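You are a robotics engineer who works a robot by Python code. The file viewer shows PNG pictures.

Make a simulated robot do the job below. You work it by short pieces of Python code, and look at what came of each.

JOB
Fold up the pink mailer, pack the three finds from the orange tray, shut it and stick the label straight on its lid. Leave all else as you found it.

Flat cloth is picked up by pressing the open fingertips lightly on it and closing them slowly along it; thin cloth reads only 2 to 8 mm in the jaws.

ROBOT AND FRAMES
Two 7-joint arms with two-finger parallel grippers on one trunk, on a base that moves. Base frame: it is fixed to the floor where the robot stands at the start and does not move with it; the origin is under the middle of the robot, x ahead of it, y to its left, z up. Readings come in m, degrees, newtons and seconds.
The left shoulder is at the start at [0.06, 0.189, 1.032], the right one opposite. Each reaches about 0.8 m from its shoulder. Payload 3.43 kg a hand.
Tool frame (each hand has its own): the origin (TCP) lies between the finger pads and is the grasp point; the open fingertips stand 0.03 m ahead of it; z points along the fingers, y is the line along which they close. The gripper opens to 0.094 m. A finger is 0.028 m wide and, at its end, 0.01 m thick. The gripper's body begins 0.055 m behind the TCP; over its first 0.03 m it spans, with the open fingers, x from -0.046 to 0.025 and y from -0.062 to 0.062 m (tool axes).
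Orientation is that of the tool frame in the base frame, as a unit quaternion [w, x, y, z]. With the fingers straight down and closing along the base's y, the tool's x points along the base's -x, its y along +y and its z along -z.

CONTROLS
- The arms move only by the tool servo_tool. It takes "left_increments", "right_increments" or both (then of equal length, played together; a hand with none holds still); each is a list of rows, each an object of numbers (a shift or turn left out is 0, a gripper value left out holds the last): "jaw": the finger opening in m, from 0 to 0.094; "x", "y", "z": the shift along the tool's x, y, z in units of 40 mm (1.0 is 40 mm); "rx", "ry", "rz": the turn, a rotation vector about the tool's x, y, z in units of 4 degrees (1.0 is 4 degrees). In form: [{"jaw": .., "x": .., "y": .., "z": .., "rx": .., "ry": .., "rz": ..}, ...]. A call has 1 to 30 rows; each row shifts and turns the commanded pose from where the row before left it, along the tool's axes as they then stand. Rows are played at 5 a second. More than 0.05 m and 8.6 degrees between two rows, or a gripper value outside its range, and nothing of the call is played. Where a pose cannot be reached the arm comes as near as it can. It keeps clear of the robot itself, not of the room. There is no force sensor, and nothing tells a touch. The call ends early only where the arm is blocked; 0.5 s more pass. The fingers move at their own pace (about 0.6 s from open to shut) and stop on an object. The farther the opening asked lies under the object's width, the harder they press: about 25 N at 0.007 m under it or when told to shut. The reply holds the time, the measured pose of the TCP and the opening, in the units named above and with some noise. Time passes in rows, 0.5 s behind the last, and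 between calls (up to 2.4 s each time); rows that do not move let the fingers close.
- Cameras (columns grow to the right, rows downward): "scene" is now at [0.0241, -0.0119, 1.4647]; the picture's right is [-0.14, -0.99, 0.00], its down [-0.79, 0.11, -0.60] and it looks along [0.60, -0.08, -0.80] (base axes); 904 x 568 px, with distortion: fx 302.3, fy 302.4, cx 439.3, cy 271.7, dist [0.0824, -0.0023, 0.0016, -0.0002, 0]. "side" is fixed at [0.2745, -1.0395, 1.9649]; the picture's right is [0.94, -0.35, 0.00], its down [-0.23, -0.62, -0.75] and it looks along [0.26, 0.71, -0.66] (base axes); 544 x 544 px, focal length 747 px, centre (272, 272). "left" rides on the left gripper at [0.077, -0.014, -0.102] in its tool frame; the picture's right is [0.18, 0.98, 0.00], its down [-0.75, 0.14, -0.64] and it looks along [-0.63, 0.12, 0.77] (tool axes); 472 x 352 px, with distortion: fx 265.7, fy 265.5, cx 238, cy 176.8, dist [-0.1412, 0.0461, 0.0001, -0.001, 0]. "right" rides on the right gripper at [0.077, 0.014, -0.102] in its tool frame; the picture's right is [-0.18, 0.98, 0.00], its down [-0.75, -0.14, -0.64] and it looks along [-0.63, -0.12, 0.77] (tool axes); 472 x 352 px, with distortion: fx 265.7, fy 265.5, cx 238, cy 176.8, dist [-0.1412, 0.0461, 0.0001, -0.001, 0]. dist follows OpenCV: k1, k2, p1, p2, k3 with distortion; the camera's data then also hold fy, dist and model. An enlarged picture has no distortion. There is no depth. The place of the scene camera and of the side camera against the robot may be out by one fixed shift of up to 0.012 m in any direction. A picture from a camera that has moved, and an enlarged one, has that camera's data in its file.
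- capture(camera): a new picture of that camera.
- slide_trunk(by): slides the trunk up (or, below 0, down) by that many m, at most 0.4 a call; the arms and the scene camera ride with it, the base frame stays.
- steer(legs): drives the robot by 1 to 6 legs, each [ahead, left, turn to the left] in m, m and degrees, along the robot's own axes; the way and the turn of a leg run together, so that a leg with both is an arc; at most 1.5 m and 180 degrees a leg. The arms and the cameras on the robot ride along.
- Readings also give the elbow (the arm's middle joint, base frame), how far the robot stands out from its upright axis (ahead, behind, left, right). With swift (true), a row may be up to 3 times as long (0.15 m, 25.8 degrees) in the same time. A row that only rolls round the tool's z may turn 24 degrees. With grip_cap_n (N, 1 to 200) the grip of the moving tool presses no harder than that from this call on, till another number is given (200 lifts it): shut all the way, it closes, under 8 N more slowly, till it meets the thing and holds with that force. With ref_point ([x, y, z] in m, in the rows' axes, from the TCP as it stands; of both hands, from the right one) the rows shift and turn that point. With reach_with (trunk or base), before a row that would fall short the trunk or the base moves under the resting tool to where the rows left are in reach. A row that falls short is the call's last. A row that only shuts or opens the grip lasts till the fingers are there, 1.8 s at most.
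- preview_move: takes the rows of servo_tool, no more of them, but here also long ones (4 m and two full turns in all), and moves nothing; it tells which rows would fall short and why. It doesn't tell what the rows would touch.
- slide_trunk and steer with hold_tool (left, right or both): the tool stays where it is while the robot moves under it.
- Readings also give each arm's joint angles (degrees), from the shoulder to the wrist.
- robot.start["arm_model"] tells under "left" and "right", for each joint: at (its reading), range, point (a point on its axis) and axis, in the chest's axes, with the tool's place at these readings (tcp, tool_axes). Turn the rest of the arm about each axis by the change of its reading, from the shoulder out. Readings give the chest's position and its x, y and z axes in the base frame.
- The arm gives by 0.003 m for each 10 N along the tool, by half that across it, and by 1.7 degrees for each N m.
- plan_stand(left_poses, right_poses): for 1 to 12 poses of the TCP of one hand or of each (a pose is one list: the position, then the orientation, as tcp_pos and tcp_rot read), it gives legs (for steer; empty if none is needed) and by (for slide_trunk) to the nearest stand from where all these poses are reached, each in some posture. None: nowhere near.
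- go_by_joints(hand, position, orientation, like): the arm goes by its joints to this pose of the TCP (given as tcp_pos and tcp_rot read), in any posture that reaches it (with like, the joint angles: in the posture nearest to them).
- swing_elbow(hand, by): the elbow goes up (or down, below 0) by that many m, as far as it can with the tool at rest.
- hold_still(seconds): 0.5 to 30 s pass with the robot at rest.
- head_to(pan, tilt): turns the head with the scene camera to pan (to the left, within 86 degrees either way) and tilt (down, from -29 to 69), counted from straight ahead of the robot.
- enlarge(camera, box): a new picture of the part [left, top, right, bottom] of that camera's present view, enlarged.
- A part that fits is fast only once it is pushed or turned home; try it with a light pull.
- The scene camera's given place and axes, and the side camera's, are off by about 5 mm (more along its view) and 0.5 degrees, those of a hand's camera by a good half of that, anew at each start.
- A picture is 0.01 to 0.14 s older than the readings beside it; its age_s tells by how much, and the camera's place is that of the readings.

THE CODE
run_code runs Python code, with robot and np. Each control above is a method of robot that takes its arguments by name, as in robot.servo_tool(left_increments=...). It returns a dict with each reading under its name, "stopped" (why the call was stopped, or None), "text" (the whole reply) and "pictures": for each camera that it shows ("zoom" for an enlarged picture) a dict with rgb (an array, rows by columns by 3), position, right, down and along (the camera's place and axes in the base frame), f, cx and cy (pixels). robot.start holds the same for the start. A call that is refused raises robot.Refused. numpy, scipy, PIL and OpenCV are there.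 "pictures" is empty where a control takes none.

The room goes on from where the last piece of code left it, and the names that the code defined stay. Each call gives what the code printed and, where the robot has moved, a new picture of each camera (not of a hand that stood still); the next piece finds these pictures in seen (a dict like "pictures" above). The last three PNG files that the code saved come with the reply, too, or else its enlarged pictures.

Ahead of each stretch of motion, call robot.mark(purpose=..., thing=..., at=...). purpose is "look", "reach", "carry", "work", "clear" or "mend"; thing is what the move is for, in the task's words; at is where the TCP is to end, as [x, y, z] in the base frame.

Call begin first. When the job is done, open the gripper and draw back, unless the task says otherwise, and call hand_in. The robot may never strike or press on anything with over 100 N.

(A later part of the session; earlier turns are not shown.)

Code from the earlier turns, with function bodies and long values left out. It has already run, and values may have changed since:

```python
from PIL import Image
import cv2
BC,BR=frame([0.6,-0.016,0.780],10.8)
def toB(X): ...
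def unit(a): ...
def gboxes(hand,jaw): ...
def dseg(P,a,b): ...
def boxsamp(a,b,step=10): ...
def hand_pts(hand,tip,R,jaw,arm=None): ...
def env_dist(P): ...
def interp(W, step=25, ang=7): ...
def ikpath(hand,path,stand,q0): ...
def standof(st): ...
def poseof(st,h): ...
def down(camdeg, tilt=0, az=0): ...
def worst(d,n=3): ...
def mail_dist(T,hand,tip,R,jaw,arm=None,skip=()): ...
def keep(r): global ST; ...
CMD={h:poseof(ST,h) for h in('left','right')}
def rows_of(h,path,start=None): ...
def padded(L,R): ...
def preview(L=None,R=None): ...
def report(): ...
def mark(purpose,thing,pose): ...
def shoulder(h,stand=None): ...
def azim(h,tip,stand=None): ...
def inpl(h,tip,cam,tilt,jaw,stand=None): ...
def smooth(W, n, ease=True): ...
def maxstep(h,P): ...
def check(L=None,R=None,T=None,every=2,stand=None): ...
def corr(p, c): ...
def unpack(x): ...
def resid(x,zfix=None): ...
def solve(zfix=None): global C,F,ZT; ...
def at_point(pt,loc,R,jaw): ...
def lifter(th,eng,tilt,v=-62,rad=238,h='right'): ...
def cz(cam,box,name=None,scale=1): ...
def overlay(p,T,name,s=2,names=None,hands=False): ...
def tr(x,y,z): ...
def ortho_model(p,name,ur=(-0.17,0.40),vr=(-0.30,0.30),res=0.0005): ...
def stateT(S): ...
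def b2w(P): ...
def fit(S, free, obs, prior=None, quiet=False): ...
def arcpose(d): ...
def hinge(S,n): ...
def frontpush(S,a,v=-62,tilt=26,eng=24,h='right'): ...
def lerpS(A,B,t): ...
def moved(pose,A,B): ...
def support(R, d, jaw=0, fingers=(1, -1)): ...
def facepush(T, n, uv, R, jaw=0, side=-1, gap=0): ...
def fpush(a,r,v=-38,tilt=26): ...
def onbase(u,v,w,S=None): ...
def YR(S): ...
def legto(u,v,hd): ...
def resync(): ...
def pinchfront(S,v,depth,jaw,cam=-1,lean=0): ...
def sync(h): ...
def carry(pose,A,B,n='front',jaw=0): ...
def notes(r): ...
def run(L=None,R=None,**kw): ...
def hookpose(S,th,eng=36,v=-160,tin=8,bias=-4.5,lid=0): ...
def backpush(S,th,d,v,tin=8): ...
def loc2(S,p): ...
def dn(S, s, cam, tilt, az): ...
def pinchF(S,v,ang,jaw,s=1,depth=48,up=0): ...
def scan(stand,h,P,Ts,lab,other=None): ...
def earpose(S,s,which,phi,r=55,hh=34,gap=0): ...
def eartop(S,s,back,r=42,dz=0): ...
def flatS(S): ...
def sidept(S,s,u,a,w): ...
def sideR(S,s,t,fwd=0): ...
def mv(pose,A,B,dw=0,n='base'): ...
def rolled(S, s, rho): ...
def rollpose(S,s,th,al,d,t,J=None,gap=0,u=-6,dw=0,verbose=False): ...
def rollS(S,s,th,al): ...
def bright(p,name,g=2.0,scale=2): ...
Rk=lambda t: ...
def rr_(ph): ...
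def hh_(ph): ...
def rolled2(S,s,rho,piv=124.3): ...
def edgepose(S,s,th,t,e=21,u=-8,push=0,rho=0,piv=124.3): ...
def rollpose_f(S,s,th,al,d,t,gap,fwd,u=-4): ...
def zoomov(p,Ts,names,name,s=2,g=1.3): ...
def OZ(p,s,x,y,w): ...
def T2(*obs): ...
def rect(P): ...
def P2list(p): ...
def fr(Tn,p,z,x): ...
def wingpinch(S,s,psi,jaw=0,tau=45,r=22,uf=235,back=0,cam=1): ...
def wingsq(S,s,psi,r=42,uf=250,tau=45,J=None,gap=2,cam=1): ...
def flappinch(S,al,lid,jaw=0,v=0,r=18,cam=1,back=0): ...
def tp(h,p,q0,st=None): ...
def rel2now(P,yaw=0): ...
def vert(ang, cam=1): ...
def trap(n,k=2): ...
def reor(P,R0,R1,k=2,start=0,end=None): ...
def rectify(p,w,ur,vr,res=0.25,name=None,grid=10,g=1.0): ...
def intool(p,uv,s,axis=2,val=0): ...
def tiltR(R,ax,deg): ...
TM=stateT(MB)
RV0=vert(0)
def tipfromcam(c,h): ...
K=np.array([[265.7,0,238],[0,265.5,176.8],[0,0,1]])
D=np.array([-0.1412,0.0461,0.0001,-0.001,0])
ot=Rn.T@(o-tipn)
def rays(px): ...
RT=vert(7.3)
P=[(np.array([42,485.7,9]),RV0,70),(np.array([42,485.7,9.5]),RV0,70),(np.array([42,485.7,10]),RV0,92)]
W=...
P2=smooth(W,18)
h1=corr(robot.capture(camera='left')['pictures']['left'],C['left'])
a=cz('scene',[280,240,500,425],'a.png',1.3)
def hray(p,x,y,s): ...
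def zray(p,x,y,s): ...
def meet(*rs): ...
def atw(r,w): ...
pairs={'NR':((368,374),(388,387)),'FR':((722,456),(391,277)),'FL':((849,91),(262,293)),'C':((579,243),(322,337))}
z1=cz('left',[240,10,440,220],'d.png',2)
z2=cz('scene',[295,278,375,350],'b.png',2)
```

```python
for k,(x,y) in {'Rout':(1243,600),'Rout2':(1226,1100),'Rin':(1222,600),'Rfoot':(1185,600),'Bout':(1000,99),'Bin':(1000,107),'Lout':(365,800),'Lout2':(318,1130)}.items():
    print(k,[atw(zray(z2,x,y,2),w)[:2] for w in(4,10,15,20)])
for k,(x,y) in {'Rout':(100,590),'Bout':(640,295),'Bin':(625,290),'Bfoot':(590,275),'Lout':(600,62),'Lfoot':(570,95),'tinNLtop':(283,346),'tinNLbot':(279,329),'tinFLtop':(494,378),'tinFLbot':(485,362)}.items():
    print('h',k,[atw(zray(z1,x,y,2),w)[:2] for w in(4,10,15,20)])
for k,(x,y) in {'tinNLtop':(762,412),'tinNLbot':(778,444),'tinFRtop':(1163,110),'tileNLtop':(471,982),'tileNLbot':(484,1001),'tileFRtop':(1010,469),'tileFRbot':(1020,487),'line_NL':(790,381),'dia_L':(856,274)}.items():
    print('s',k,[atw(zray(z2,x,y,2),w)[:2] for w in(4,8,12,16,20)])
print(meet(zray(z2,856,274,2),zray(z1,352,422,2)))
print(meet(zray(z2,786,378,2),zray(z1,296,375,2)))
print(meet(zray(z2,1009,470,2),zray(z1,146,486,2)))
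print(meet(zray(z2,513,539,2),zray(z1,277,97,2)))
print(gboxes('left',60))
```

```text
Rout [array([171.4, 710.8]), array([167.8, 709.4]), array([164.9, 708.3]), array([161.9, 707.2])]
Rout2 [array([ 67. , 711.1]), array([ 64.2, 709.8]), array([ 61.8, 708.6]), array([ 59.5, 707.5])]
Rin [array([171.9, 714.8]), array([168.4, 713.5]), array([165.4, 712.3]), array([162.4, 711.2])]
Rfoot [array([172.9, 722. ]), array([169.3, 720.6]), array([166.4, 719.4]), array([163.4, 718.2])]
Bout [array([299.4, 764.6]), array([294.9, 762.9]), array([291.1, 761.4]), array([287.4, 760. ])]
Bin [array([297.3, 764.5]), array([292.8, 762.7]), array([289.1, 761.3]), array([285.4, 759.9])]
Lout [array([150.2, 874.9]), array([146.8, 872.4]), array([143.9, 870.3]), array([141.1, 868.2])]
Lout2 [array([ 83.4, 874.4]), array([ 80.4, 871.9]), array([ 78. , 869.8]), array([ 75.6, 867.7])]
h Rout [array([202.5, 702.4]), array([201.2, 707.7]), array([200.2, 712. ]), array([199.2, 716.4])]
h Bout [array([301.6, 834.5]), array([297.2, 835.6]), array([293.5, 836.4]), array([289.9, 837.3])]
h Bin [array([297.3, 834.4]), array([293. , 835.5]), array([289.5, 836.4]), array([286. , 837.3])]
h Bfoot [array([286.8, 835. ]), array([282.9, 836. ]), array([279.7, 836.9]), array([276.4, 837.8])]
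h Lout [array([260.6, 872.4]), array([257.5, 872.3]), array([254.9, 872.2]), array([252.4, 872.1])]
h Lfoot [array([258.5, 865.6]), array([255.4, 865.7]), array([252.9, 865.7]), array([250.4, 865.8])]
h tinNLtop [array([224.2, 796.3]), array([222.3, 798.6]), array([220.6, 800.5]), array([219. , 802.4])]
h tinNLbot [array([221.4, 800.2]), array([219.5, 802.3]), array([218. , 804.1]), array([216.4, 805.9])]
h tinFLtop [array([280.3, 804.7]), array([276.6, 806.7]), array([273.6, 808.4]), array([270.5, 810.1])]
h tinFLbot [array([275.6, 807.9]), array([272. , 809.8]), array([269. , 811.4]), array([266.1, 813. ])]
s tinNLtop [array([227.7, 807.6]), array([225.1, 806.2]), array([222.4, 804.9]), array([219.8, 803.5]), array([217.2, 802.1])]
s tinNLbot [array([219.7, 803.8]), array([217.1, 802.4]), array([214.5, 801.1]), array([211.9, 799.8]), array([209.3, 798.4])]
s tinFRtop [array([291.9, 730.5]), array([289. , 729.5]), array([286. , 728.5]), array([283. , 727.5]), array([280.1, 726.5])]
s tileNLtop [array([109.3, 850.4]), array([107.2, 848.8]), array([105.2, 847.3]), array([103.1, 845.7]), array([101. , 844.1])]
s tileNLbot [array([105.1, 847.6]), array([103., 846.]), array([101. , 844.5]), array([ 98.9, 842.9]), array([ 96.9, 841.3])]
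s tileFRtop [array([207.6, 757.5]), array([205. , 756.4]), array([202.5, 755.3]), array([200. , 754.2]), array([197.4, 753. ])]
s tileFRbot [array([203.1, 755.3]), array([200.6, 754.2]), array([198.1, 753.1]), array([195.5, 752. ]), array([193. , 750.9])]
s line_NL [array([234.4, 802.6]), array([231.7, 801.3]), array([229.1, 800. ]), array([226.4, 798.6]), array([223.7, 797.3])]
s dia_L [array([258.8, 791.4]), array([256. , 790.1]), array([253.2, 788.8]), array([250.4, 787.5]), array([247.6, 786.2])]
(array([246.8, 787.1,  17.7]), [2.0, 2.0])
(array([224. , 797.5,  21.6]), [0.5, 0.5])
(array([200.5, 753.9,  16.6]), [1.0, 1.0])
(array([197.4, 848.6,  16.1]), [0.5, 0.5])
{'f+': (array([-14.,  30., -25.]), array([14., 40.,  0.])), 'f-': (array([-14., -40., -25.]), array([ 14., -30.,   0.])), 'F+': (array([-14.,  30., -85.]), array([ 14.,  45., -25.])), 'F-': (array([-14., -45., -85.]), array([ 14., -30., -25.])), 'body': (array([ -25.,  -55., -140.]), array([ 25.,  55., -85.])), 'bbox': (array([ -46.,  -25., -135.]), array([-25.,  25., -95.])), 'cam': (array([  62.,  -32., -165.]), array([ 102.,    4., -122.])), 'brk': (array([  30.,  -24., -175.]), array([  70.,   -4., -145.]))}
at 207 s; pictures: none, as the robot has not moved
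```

```python
RT=vert(8)
A3=lambda *x:np.array(x,float)
W=[CMD['left'],(A3(232,773,50),RT,68),(A3(250,765,32),RT,68),(A3(250,765,15),RT,68)]
P=smooth(W,6)+[(A3(250,765,14),RT,68),(A3(246,764.5,11),RT,66),(A3(243.5,764,6.5),RT,62),(A3(243,764,5.5),RT,60),(A3(243,764,5.5),RT,46)]
IK=check(L=P,T=TM,every=1)
print(robot.preview_move(left_increments=rows_of('left',P))['text'])
for p in P: print(p[0].round(0))
```

```text
left maxstep (np.float64(25.1), np.float64(0.3))
 0 | L [  8  56  28  57   0  38 -90] e0 tray:52 wingL/body:44 lid/bbox:105 | R outR/f-:80 spR/f-:80 | hh elb:329
 1 | L [  7  61  24  55   0  41 -89] e0 tray:49 wingL/body:47 lid/bbox:108 | R outR/f-:80 spR/f-:80 | hh elb:326
 2 | L [  6  68  18  50   0  44 -88] e0 tray:42 wingL/body:58 flap/fore:103 | R outR/f-:80 spR/f-:80 | hh elb:321
 3 | L [  4  77  10  44   0  48 -86] e0 tray:28 wingL/body:74 flap/fore:93 | R outR/f-:80 spR/f-:80 | hh elb:316
 4 | L [  4  82   6  44   0  48 -86] e0 tray:14 wingL/body:75 flap/elb:86 | R outR/f-:80 spR/f-:80 | hh elb:315
 5 | L [  4  85   3  45   0  48 -86] e0 tray:5 wingL/body:75 flap/elb:82 | R outR/f-:80 spR/f-:80 | hh elb:315
 6 | L [  4  86   1  46   0  48 -86] e0 tray:4 wingL/body:75 flap/elb:81 | R outR/f-:80 spR/f-:80 | hh elb:315
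 7 | L [  4  85   0  48   0  46 -86] e0 tray:1 wingL/body:71 flap/elb:82 | R outR/f-:80 spR/f-:80 | hh elb:315
 8 | L [  4  86   0  49   0  45 -86] e0 tray:-4 wingL/body:69 flap/elb:80 | R outR/f-:80 spR/f-:80 | hh elb:315
 9 | L [  4  86  -1  50   0  45 -86] e0 tray:-4 wingL/body:68 flap/elb:80 | R outR/f-:80 spR/f-:80 | hh elb:315
10 | L [  4  87  -2  50   0  45 -86] e0 tray:-4 wingL/body:68 flap/elb:80 | R outR/f-:80 spR/f-:80 | hh elb:315
every row is in reach
[193. 789.  62.]
[209. 783.  59.]
[229. 774.  52.]
[248. 766.  38.]
[250. 765.  24.]
[250. 765.  15.]
[250. 765.  14.]
[246. 764.  11.]
[244. 764.   6.]
[243. 764.   6.]
[243. 764.   6.]
at 207 s; pictures: scene, side
```

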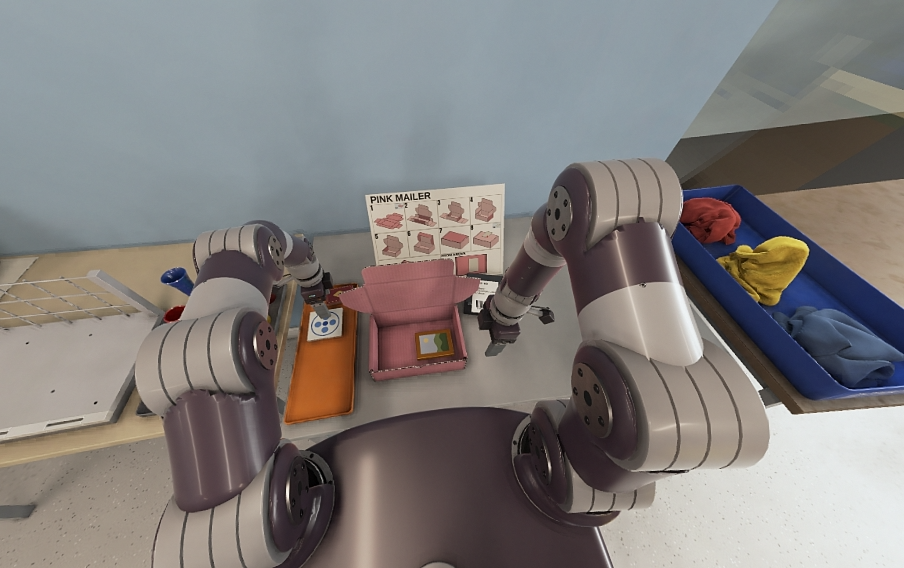

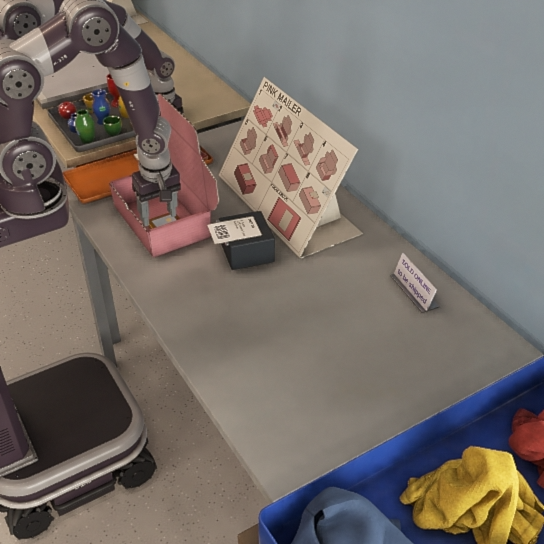

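```python
mark('reach','red tin (find)',P[-1])
r=run(L=P)
h2=corr(robot.capture(camera='left')['pictures']['left'],C['left']); Image.fromarray(h2['rgb']).resize((1416,1056),Image.BICUBIC).save('c.png')
b=cz('side',[140,100,240,200],'b.png',1.2)
```

```text
left tip [250.3 765.3  11.1] err [7.3 1.3 5.6] rot [ 0.2 -1.4  0. ] jaw 54.4 q [4.4, 80.1, 12.7, 39.2, 0.0, 46.7, -86.4]
right tip [-28.5 364.4 149.7] err [ 1.5 -0.6 -0.3] rot [ 0.2 -0.2 -0.3] jaw 56.4 q [3.3, 5.7, 49.4, 111.6, 31.7, 15.7, -123.7]
t 209.8 stand [-351.8  534.9  416.5   -0. ] stopped None
at 210 s; pictures: scene, left, side, c.png, b.png
```

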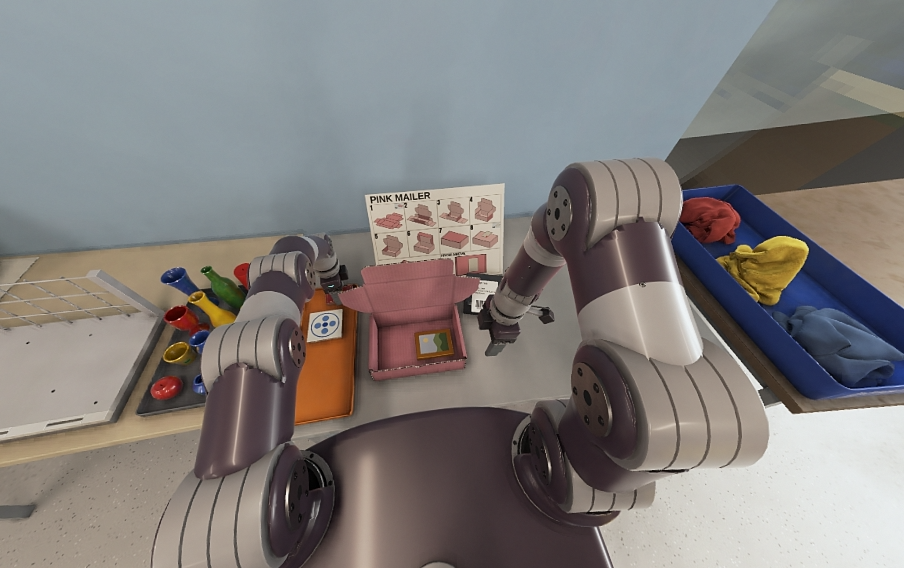

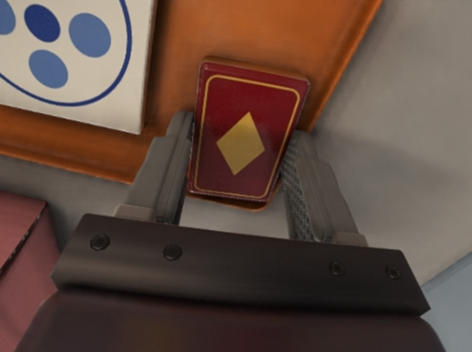

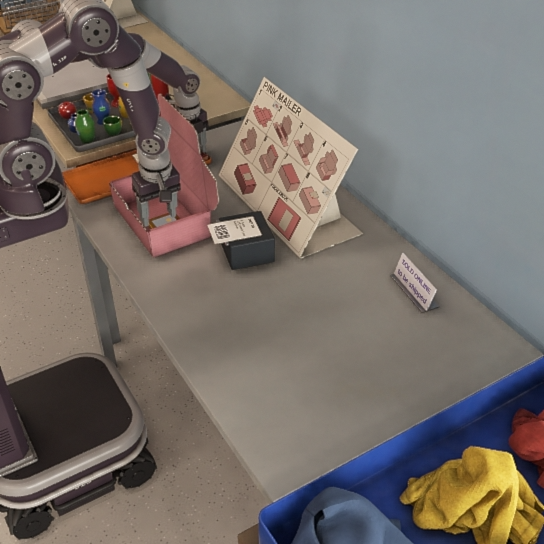

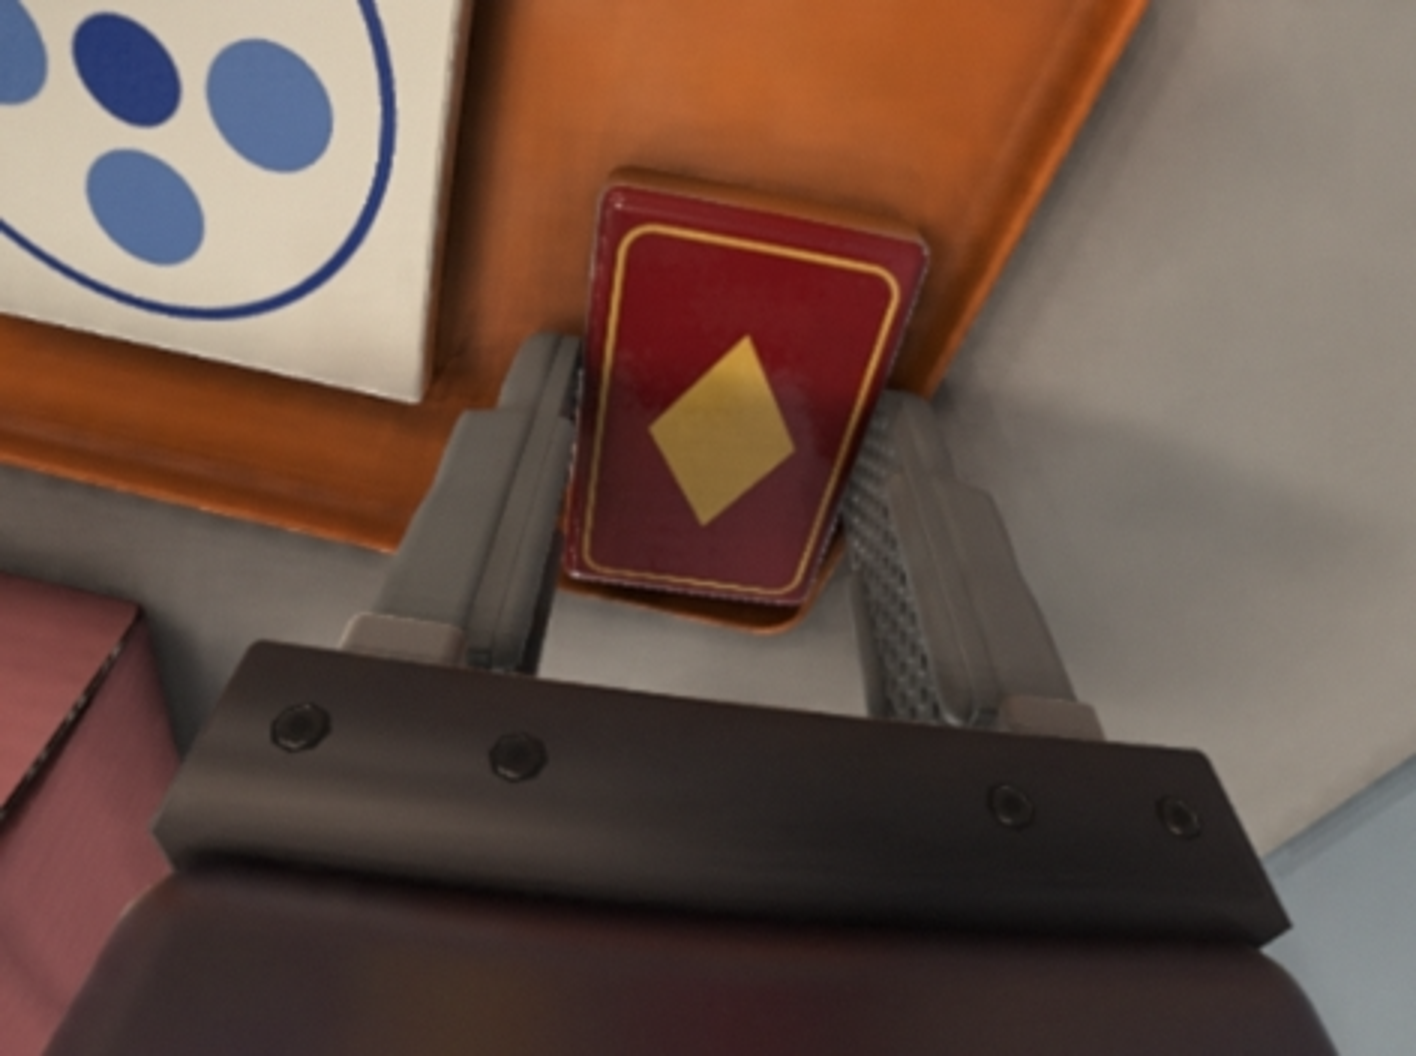

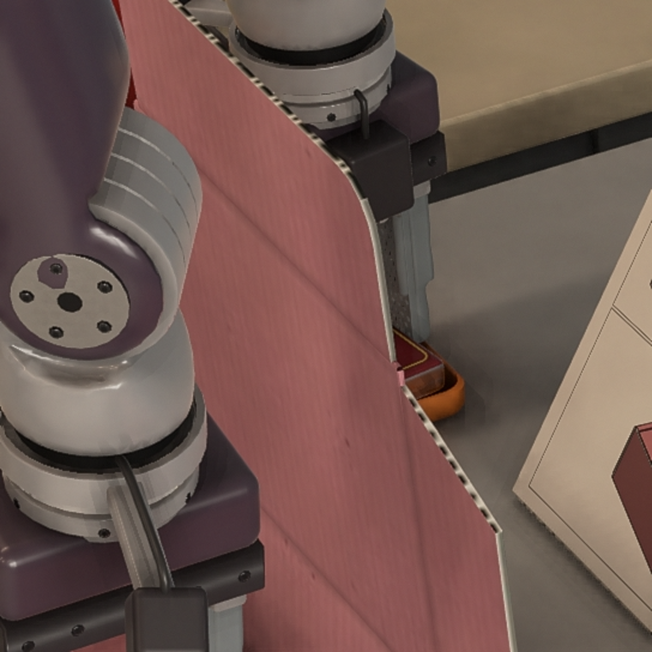

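```python
for w in(15,18,21,24):
    X=np.array([atw(hray(h2,*p,3),w) for p in((603,180),(934,238),(808,607),(563,575))])
    print(w,[round(float(np.linalg.norm(X[i]-X[(i+1)%4])),1) for i in range(4)],X.mean(0).round(1))
for k,p in {'FR':(419,403),'edgeR':(10,317),'edgeF':(460,5),'dotC':(126,70)}.items(): print(k,[atw(hray(h2,*p,3),w)[:2] for w in(12,16,20)])
for k,p in {'rimR':(10,467),'rimR2':(390,552),'rimB':(1140,15),'rimB2':(940,385)}.items(): print(k,[atw(hray(h2,*p,3),w)[:2] for w in(11.5,)])
a=cz('scene',[280,240,500,425],'a.png',1.3)
```

```text
15 [55.1, 88.3, 56.7, 86.6] [251.4 764.8  15. ]
18 [53.8, 86.2, 55.4, 84.6] [250.8 766.6  18. ]
21 [52.6, 84.2, 54.1, 82.6] [250.  768.4  21. ]
24 [51.3, 82.1, 52.8, 80.6] [249.3 770.3  24. ]
FR [array([193.7, 751.9]), array([194.6, 754.6]), array([195.4, 757.4])]
edgeR [array([115.6, 748.9]), array([118.7, 751.7]), array([121.9, 754.6])]
edgeF [array([191.9, 822.1]), array([192.8, 822.7]), array([193.6, 823.4])]
dotC [array([142.9, 799.5]), array([145.3, 800.8]), array([147.6, 802.2])]
rimR [array([106.4, 709.5])]
rimR2 [array([190.6, 710. ])]
rimB [array([288.1, 853.7])]
rimB2 [array([288.7, 785.6])]
at 210 s; pictures: a.png
```

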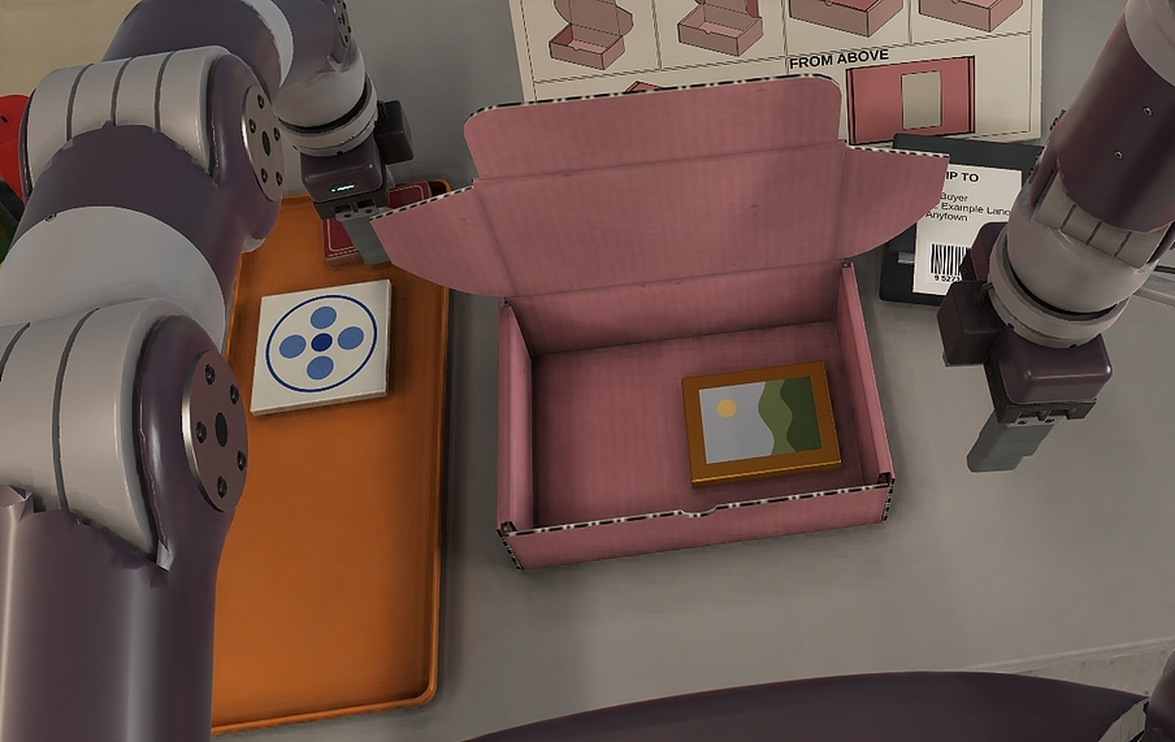

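```python
P=[(A3(249,765,12.5),vert(8),46),(A3(246,769,15.5),vert(7),46)]
W=[P[-1],(A3(240,789,15.2),vert(3.5),46),(A3(228,800,14.8),vert(1.5),46),(A3(200,799.5,14.8),vert(1),46),(A3(140,795,14.8),vert(0),46),(A3(66,790,14.8),vert(0),46)]
P+=smooth(W,13)
IK=check(L=P,T=TM,every=2)
print([tuple(int(x) for x in p[0].round(0)) for p in P])
mark('work','tile (find): slide it along the tray with the held tin',P[-1])
r=run(L=P)
h3=corr(robot.capture(camera='left')['pictures']['left'],C['left']); Image.fromarray(h3['rgb']).resize((1416,1056),Image.BICUBIC).save('c.png')
a=cz('scene',[260,260,480,445],'a.png',1.3)
```

```text
left maxstep (np.float64(24.5), np.float64(1.8))
 0 | L [  4  83   7  40   0  49 -86] e0 tray:2 wingL/body:74 flap/elb:79 | R outR/f-:80 spR/f-:80 | hh elb:314
 2 | L [  6  84   3  46   0  47 -90] e0 tray:5 wingL/body:74 flap/elb:90 | R outR/f-:80 spR/f-:80 | hh elb:321
 4 | L [  8  83   2  51   0  45 -95] e0 tray:5 wingL/body:76 flap/elb:105 | R outR/f-:80 spR/f-:80 | hh elb:333
 6 | L [  9  75   6  64   0  35 -98] e0 tray:5 wingL/body:61 flap/fore:111 | R outR/f-:80 spR/f-:80 | hh elb:339
 8 | L [  9  66  12  78   0  25 -99] e0 tray:5 wingL/bbox:34 outL/bbox:96 | R outR/f-:80 spR/f-:80 | hh elb:341
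10 | L [  10   60   16   88    0   16 -100] e0 tray:5 wingL/bbox:31 outL/bbox:93 | R outR/f-:80 spR/f-:80 | hh elb:342
12 | L [  10   57   19   94    0   11 -100] e0 tray:5 wingL/bbox:35 outL/bbox:91 | R outR/f-:80 spR/f-:80 | hh elb:343
14 | L [  10   55   20   96    0    8 -100] e0 tray:5 wingL/bbox:44 outL/bbox:91 | R outR/f-:80 spR/f-:80 | hh elb:343
[(249, 765, 12), (246, 769, 16), (245, 776, 15), (242, 784, 15), (236, 794, 15), (222, 800, 15), (201, 800, 15), (178, 798, 15), (153, 796, 15), (130, 794, 15), (109, 793, 15), (93, 792, 15), (81, 791, 15), (72, 790, 15), (66, 790, 15)]
left tip [ 67.5 790.5  14.7] err [ 1.5  0.5 -0.1] rot [0.  0.  0.2] jaw 54.4 q [10.4, 44.4, 41.8, 81.3, -0.4, 12.4, -99.8]
right tip [-28.1 365.1 149.9] err [ 1.9  0.1 -0.1] rot [ 0.1 -0.1 -0.3] jaw 56.4 q [3.3, 5.7, 49.3, 111.7, 31.6, 15.7, -123.7]
t 213.2 stand [-350.3  535.2  417.4   -0. ] stopped None
at 213 s; pictures: scene, left, side, c.png, a.png
```

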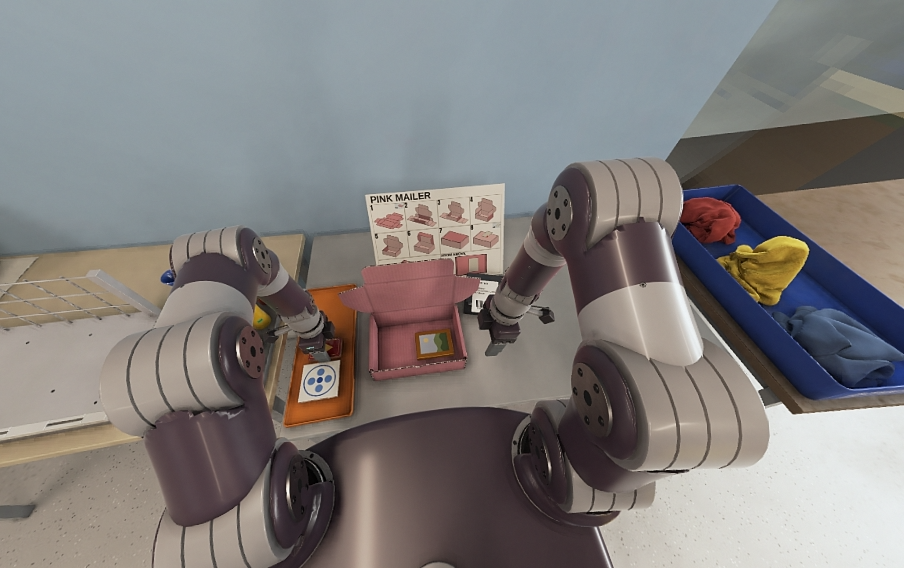

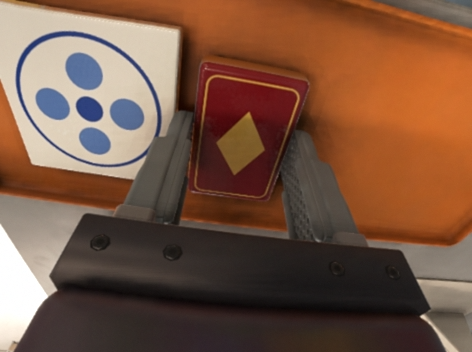

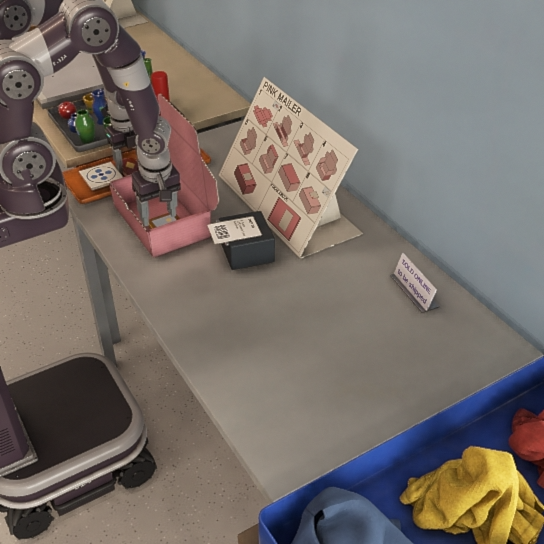

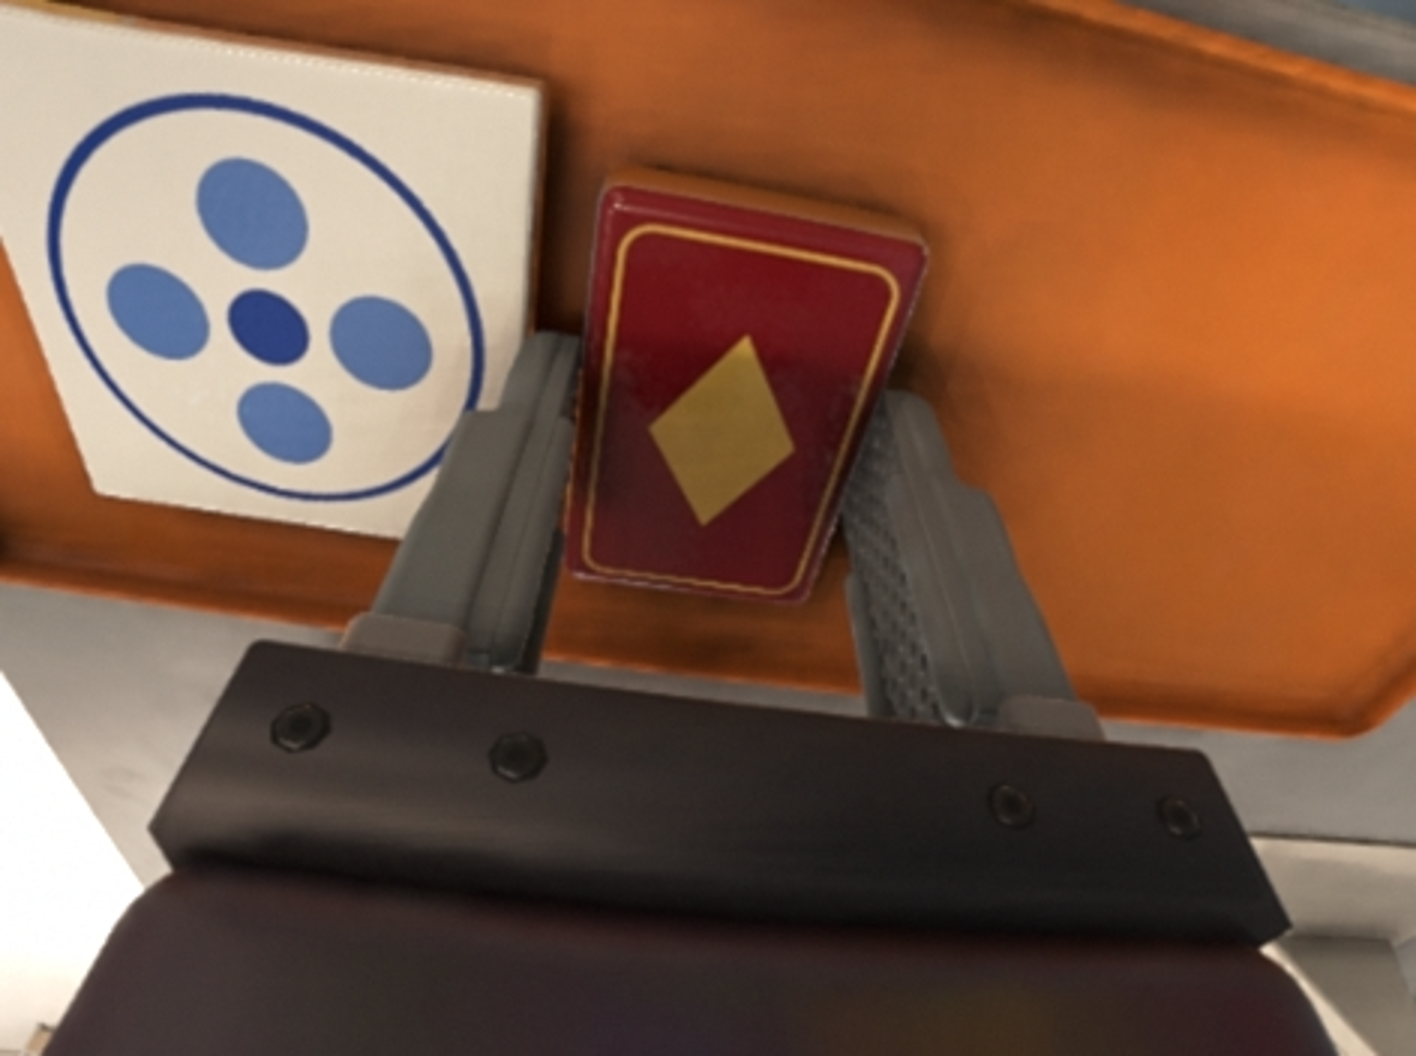

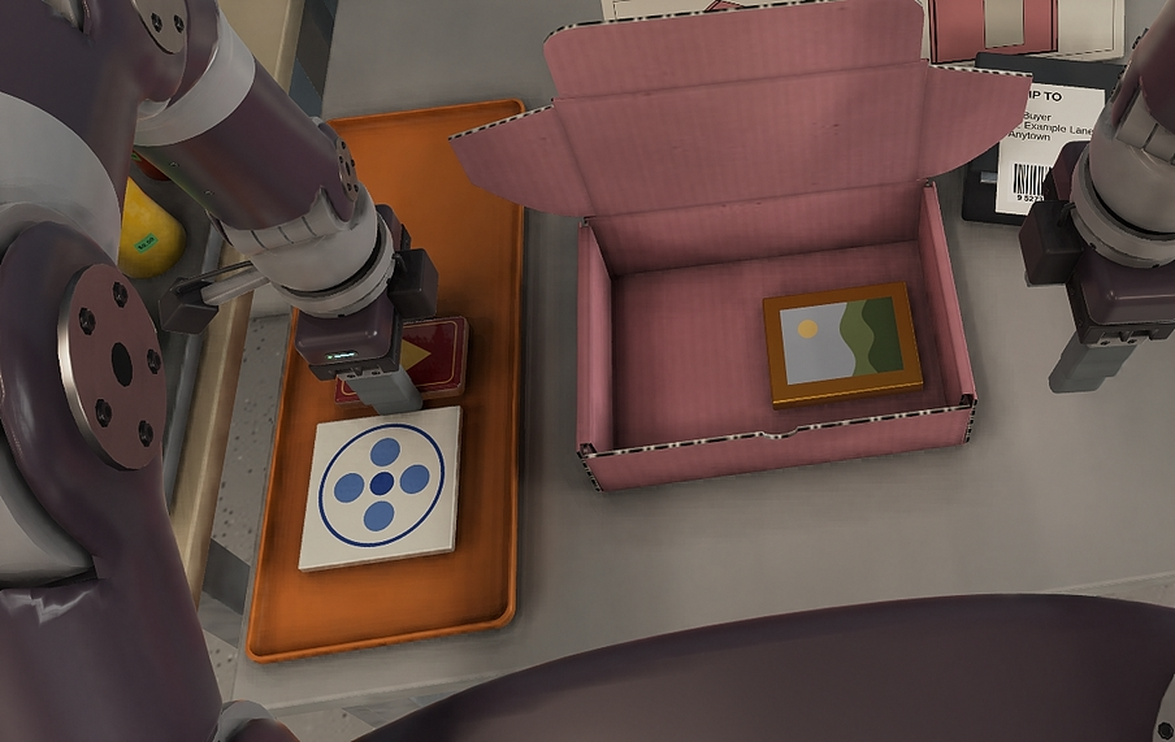

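```python
pairs={'FL':((541,88),(316,423)),'NR':((94,491),(453,549)),'C':((268,326),(382,483))}
for k,(p,q) in pairs.items(): print(k,meet(hray(h3,*p,3),zray(a,*q,1.3)),[atw(hray(h3,*p,3),w)[:2] for w in(12,16,20)],atw(zray(a,*q,1.3),16)[:2])
print([atw(zray(a,*q,1.3),16)[:2] for q in((316,423),(460,406),(453,549),(298,568))])
W=[CMD['left'],(A3(69,790,28),vert(0),46),(A3(60,785,70),vert(0),46),(A3(42,752,104),vert(0),46),(A3(36,680,110),vert(0),46),(A3(39,612,102),vert(0),46),(A3(42,592,60),vert(0),46),(A3(42,591,18),vert(0),46)]
P=smooth(W,14)+[(A3(42,591,10),vert(0),46),(A3(42,591,6.5),vert(0),46)]
IK=check(L=P,T=TM,every=2)
print([tuple(int(x) for x in p[0].round(0)) for p in P])
```

```text
FL (array([ 30.2, 844. ,  19.2]), [0.1, 0.1]) [array([ 29. , 842.5]), array([ 29.7, 843.3]), array([ 30.4, 844.1])] [ 31.5 845.3]
NR (array([-65. , 748.7,  17.2]), [0.4, 0.4]) [array([-69.9, 744.2]), array([-66.4, 747.9]), array([-62.8, 751.6])] [-64.3 748.7]
C (array([-16.9, 796.6,  18.8]), [0.3, 0.3]) [array([-20.7, 793. ]), array([-18.5, 795.2]), array([-16.4, 797.5])] [-15.7 797.3]
[array([ 31.5, 845.3]), array([ 30.4, 749.8]), array([-64.3, 748.7]), array([-62.9, 844.5])]
left maxstep (np.float64(40.7), np.float64(0.0))
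 0 | L [  10   43   41   82    0   13 -100] e0 tray:15 wingL/bbox:42 outL/bbox:94 | R outR/f-:80 spR/f-:80 | hh elb:336
 2 | L [  10   37   41   87    0   15 -100] e0 tray:46 wingL/bbox:43 lid/bbox:100 | R outR/f-:80 spR/f-:80 | hh elb:332
 4 | L [  6  27  42  96   0  16 -96] e0 tray:90 wingL/body:32 lid/bbox:86 | R outR/f-:80 spR/f-:80 | hh elb:311
 6 | L [ -6  24  42  99   0  15 -84] e0 tray:100 wingL/body:32 outL/f+:36 | R outR/f-:80 spR/f-:80 | hh bbox:249
 8 | L [-18  28  40  95   0  17 -72] e0 table:103 flap/body:29 lid/body:30 | R outR/f-:80 spR/f-:80 | hh bbox:174
10 | L [-22  37  40  89   0  14 -68] e0 table:59 lid/body:27 flap/wrist:30 | R outR/f-:80 spR/f-:80 | hh wrist:154
12 | L [-22  42  41  85   0  12 -68] e0 table:28 base/f+:27 lid/body:28 | R outR/f-:80 spR/f-:80 | hh wrist:150
14 | L [-22  46  41  83   0  11 -68] e0 table:10 base/f+:9 lid/body:28 | R outR/f-:80 spR/f-:80 | hh wrist:149
15 | L [-22  46  41  82   0  11 -68] e0 table:6 base/f+:5 lid/body:28 | R outR/f-:80 spR/f-:80 | hh wrist:149
[(69, 790, 25), (68, 790, 37), (64, 788, 56), (57, 782, 77), (45, 762, 100), (39, 731, 107), (36, 692, 110), (37, 651, 109), (39, 616, 103), (41, 599, 85), (42, 592, 59), (42, 591, 41), (42, 591, 28), (42, 591, 18), (42, 591, 10), (42, 591, 6)]
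at 213 s; pictures: none, as the robot has not moved
```

```python
zf=cz('scene',[410,322,462,366],'a.png',1.3)
zt=cz('scene',[285,335,360,410],'b.png',1.3)
print(zf['rgb'].shape,zt['rgb'].shape)
```

```text
(571, 904, 3) (571, 904, 3)
at 213 s; pictures: a.png, b.png
```

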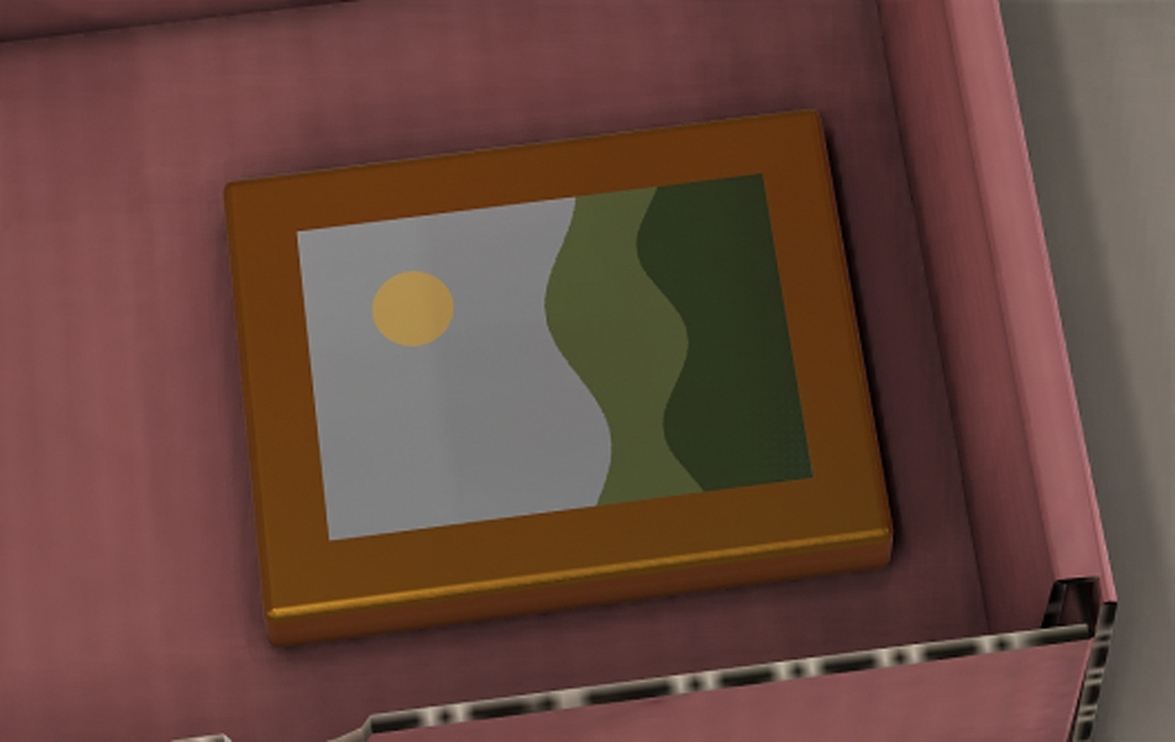

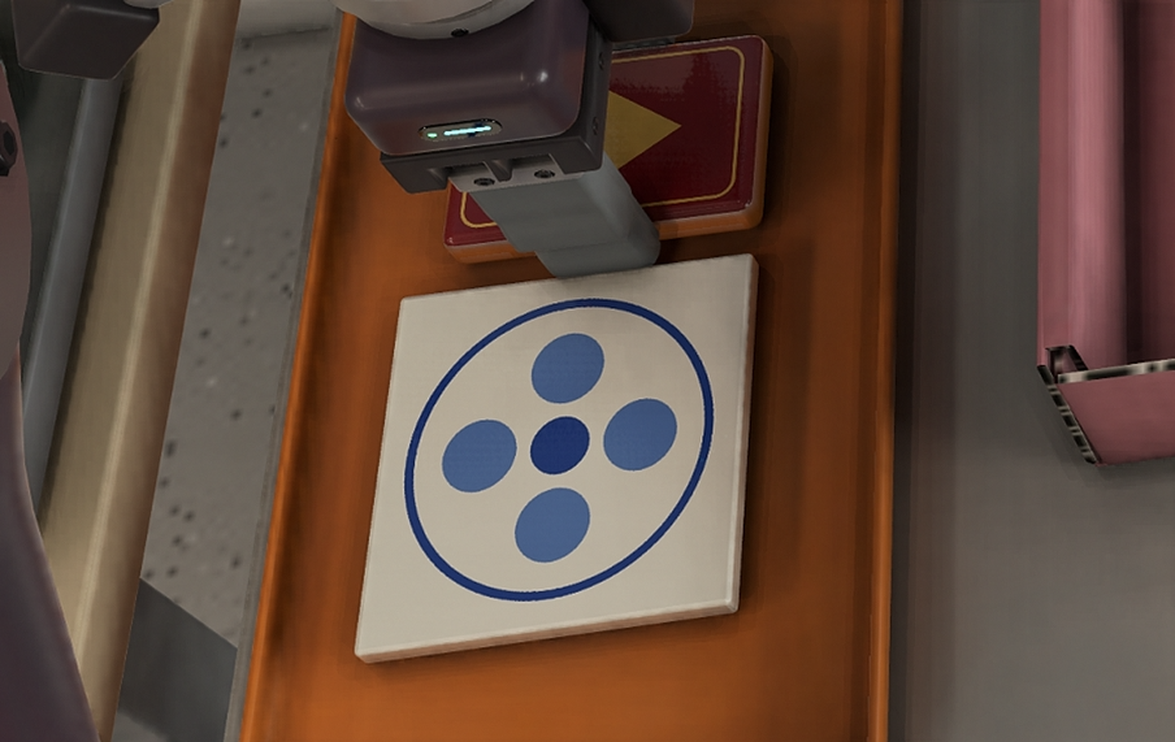

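```python
f4=lambda X:[round(float(np.linalg.norm(X[i]-X[(i+1)%4])),1) for i in range(4)]
for w in(15,):
    X=np.array([atw(zray(zf,*q,1.3),w) for q in((224,183),(820,110),(892,532),(266,616))]);print('frame',f4(X),X)
    X=np.array([atw(zray(zf,*q,1.3),w) for q in((297,231),(763,174),(813,477),(330,541))]);print('pict',f4(X),X.mean(0))
print('bottom',[atw(zray(zf,272,649,1.3),w) for w in(2.7,5)],[atw(zray(zf,891,565,1.3),w) for w in(2.7,5)])
print('floor lines',atw(zray(zf,0,43,1.3),2.7),atw(zray(zf,985,620,1.3),2.7))
# inner picture in the hand picture at grasp
g=rays(np.array([(393,128),(624,171),(545,402),(374,383)])/2)
for ztop in(-11,-8,-5,-2):
    X=ot+g*((ztop-ot[2])/g[:,2])[:,None]; print(ztop,f4(X),X.mean(0).round(1))
X=np.array([atw(zray(zt,*q,1.3),17) for q in((400,298),(753,253),(734,601),(354,654))]);print('tile',f4(X),X)
print([atw(zray(zt,*q,1.3),9) for q in((738,612),(365,665))])
ds=[(568,368),(640,434),(552,524),(479,455)];dh=[(380,342),(284,423),(158,311),(252,213)]
X=np.array([atw(zray(zt,*q,1.3),17) for q in ds]);print(f4(X))
for w in(13,17,21):
    X=np.array([atw(hray(h3,*q,3),w) for q in dh]);print(w,f4(X))
```

```text
frame [104.6, 77.9, 104.4, 78.4] [[ 82.9 539.   15. ]
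 [ 82.8 434.4  15. ]
 [  4.9 434.6  15. ]
 [  4.5 539.   15. ]]
pict [81.2, 55.8, 81.2, 56.3] [ 44.075 486.75   15.   ]
bottom [array([  3.7, 538.7,   2.7]), array([  2.8, 538.7,   5. ])] [array([  4.1, 434.4,   2.7]), array([  3.2, 434.7,   5. ])]
floor lines [121.7 576.7   2.7] [ -7.4 420.5   2.7]
-11 [54.7, 78.1, 55.2, 79.7] [  1.7  -1.3 -11. ]
-8 [56.0, 80.1, 56.6, 81.6] [-0.2 -0.9 -8. ]
-5 [57.4, 82.0, 58.0, 83.6] [-2.2 -0.5 -5. ]
-2 [58.7, 83.9, 59.3, 85.6] [-4.1 -0.1 -2. ]
tile [95.2, 93.9, 95.5, 94.2] [[ 30.7 844.3  17. ]
 [ 30.6 749.1  17. ]
 [-63.3 748.5  17. ]
 [-63.5 844.   17. ]]
[array([-63.7, 749.5,   9. ]), array([-64.1, 844. ,   9. ])]
[29.4, 29.6, 29.7, 29.6]
13 [30.8, 30.8, 30.8, 30.5]
17 [29.8, 29.9, 30.0, 29.8]
21 [29.0, 29.0, 29.0, 28.9]
at 213 s; pictures: none, as the robot has not moved
```

```python
P[-2]=(A3(42,591,9),vert(0),46);P[-1]=(A3(42,591,4.5),vert(0),46)
mark('carry','red tin (find) into the mailer',P[-1])
r=run(L=P)
h4=corr(robot.capture(camera='left')['pictures']['left'],C['left']); bright(h4,'c.png',1.3,3)
a=cz('scene',[280,240,500,425],'a.png',1.3)
```

```text
left tip [ 44.  592.3  11.1] err [2.  1.3 6.6] rot [ 0.1 -0.2  0.2] jaw 54.6 q [-21.6, 46.4, 41.3, 81.3, -0.8, 11.1, -67.5]
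right tip [-29.2 364.7 150.1] err [ 0.8 -0.3  0.1] rot [ 0.1 -0.1 -0.3] jaw 56.4 q [3.3, 6.5, 50.2, 110.6, 32.3, 15.4, -124.4]
t 216.7 stand [-354.1  535.2  422.9    0. ] stopped None
at 217 s; pictures: scene, left, side, c.png, a.png
```

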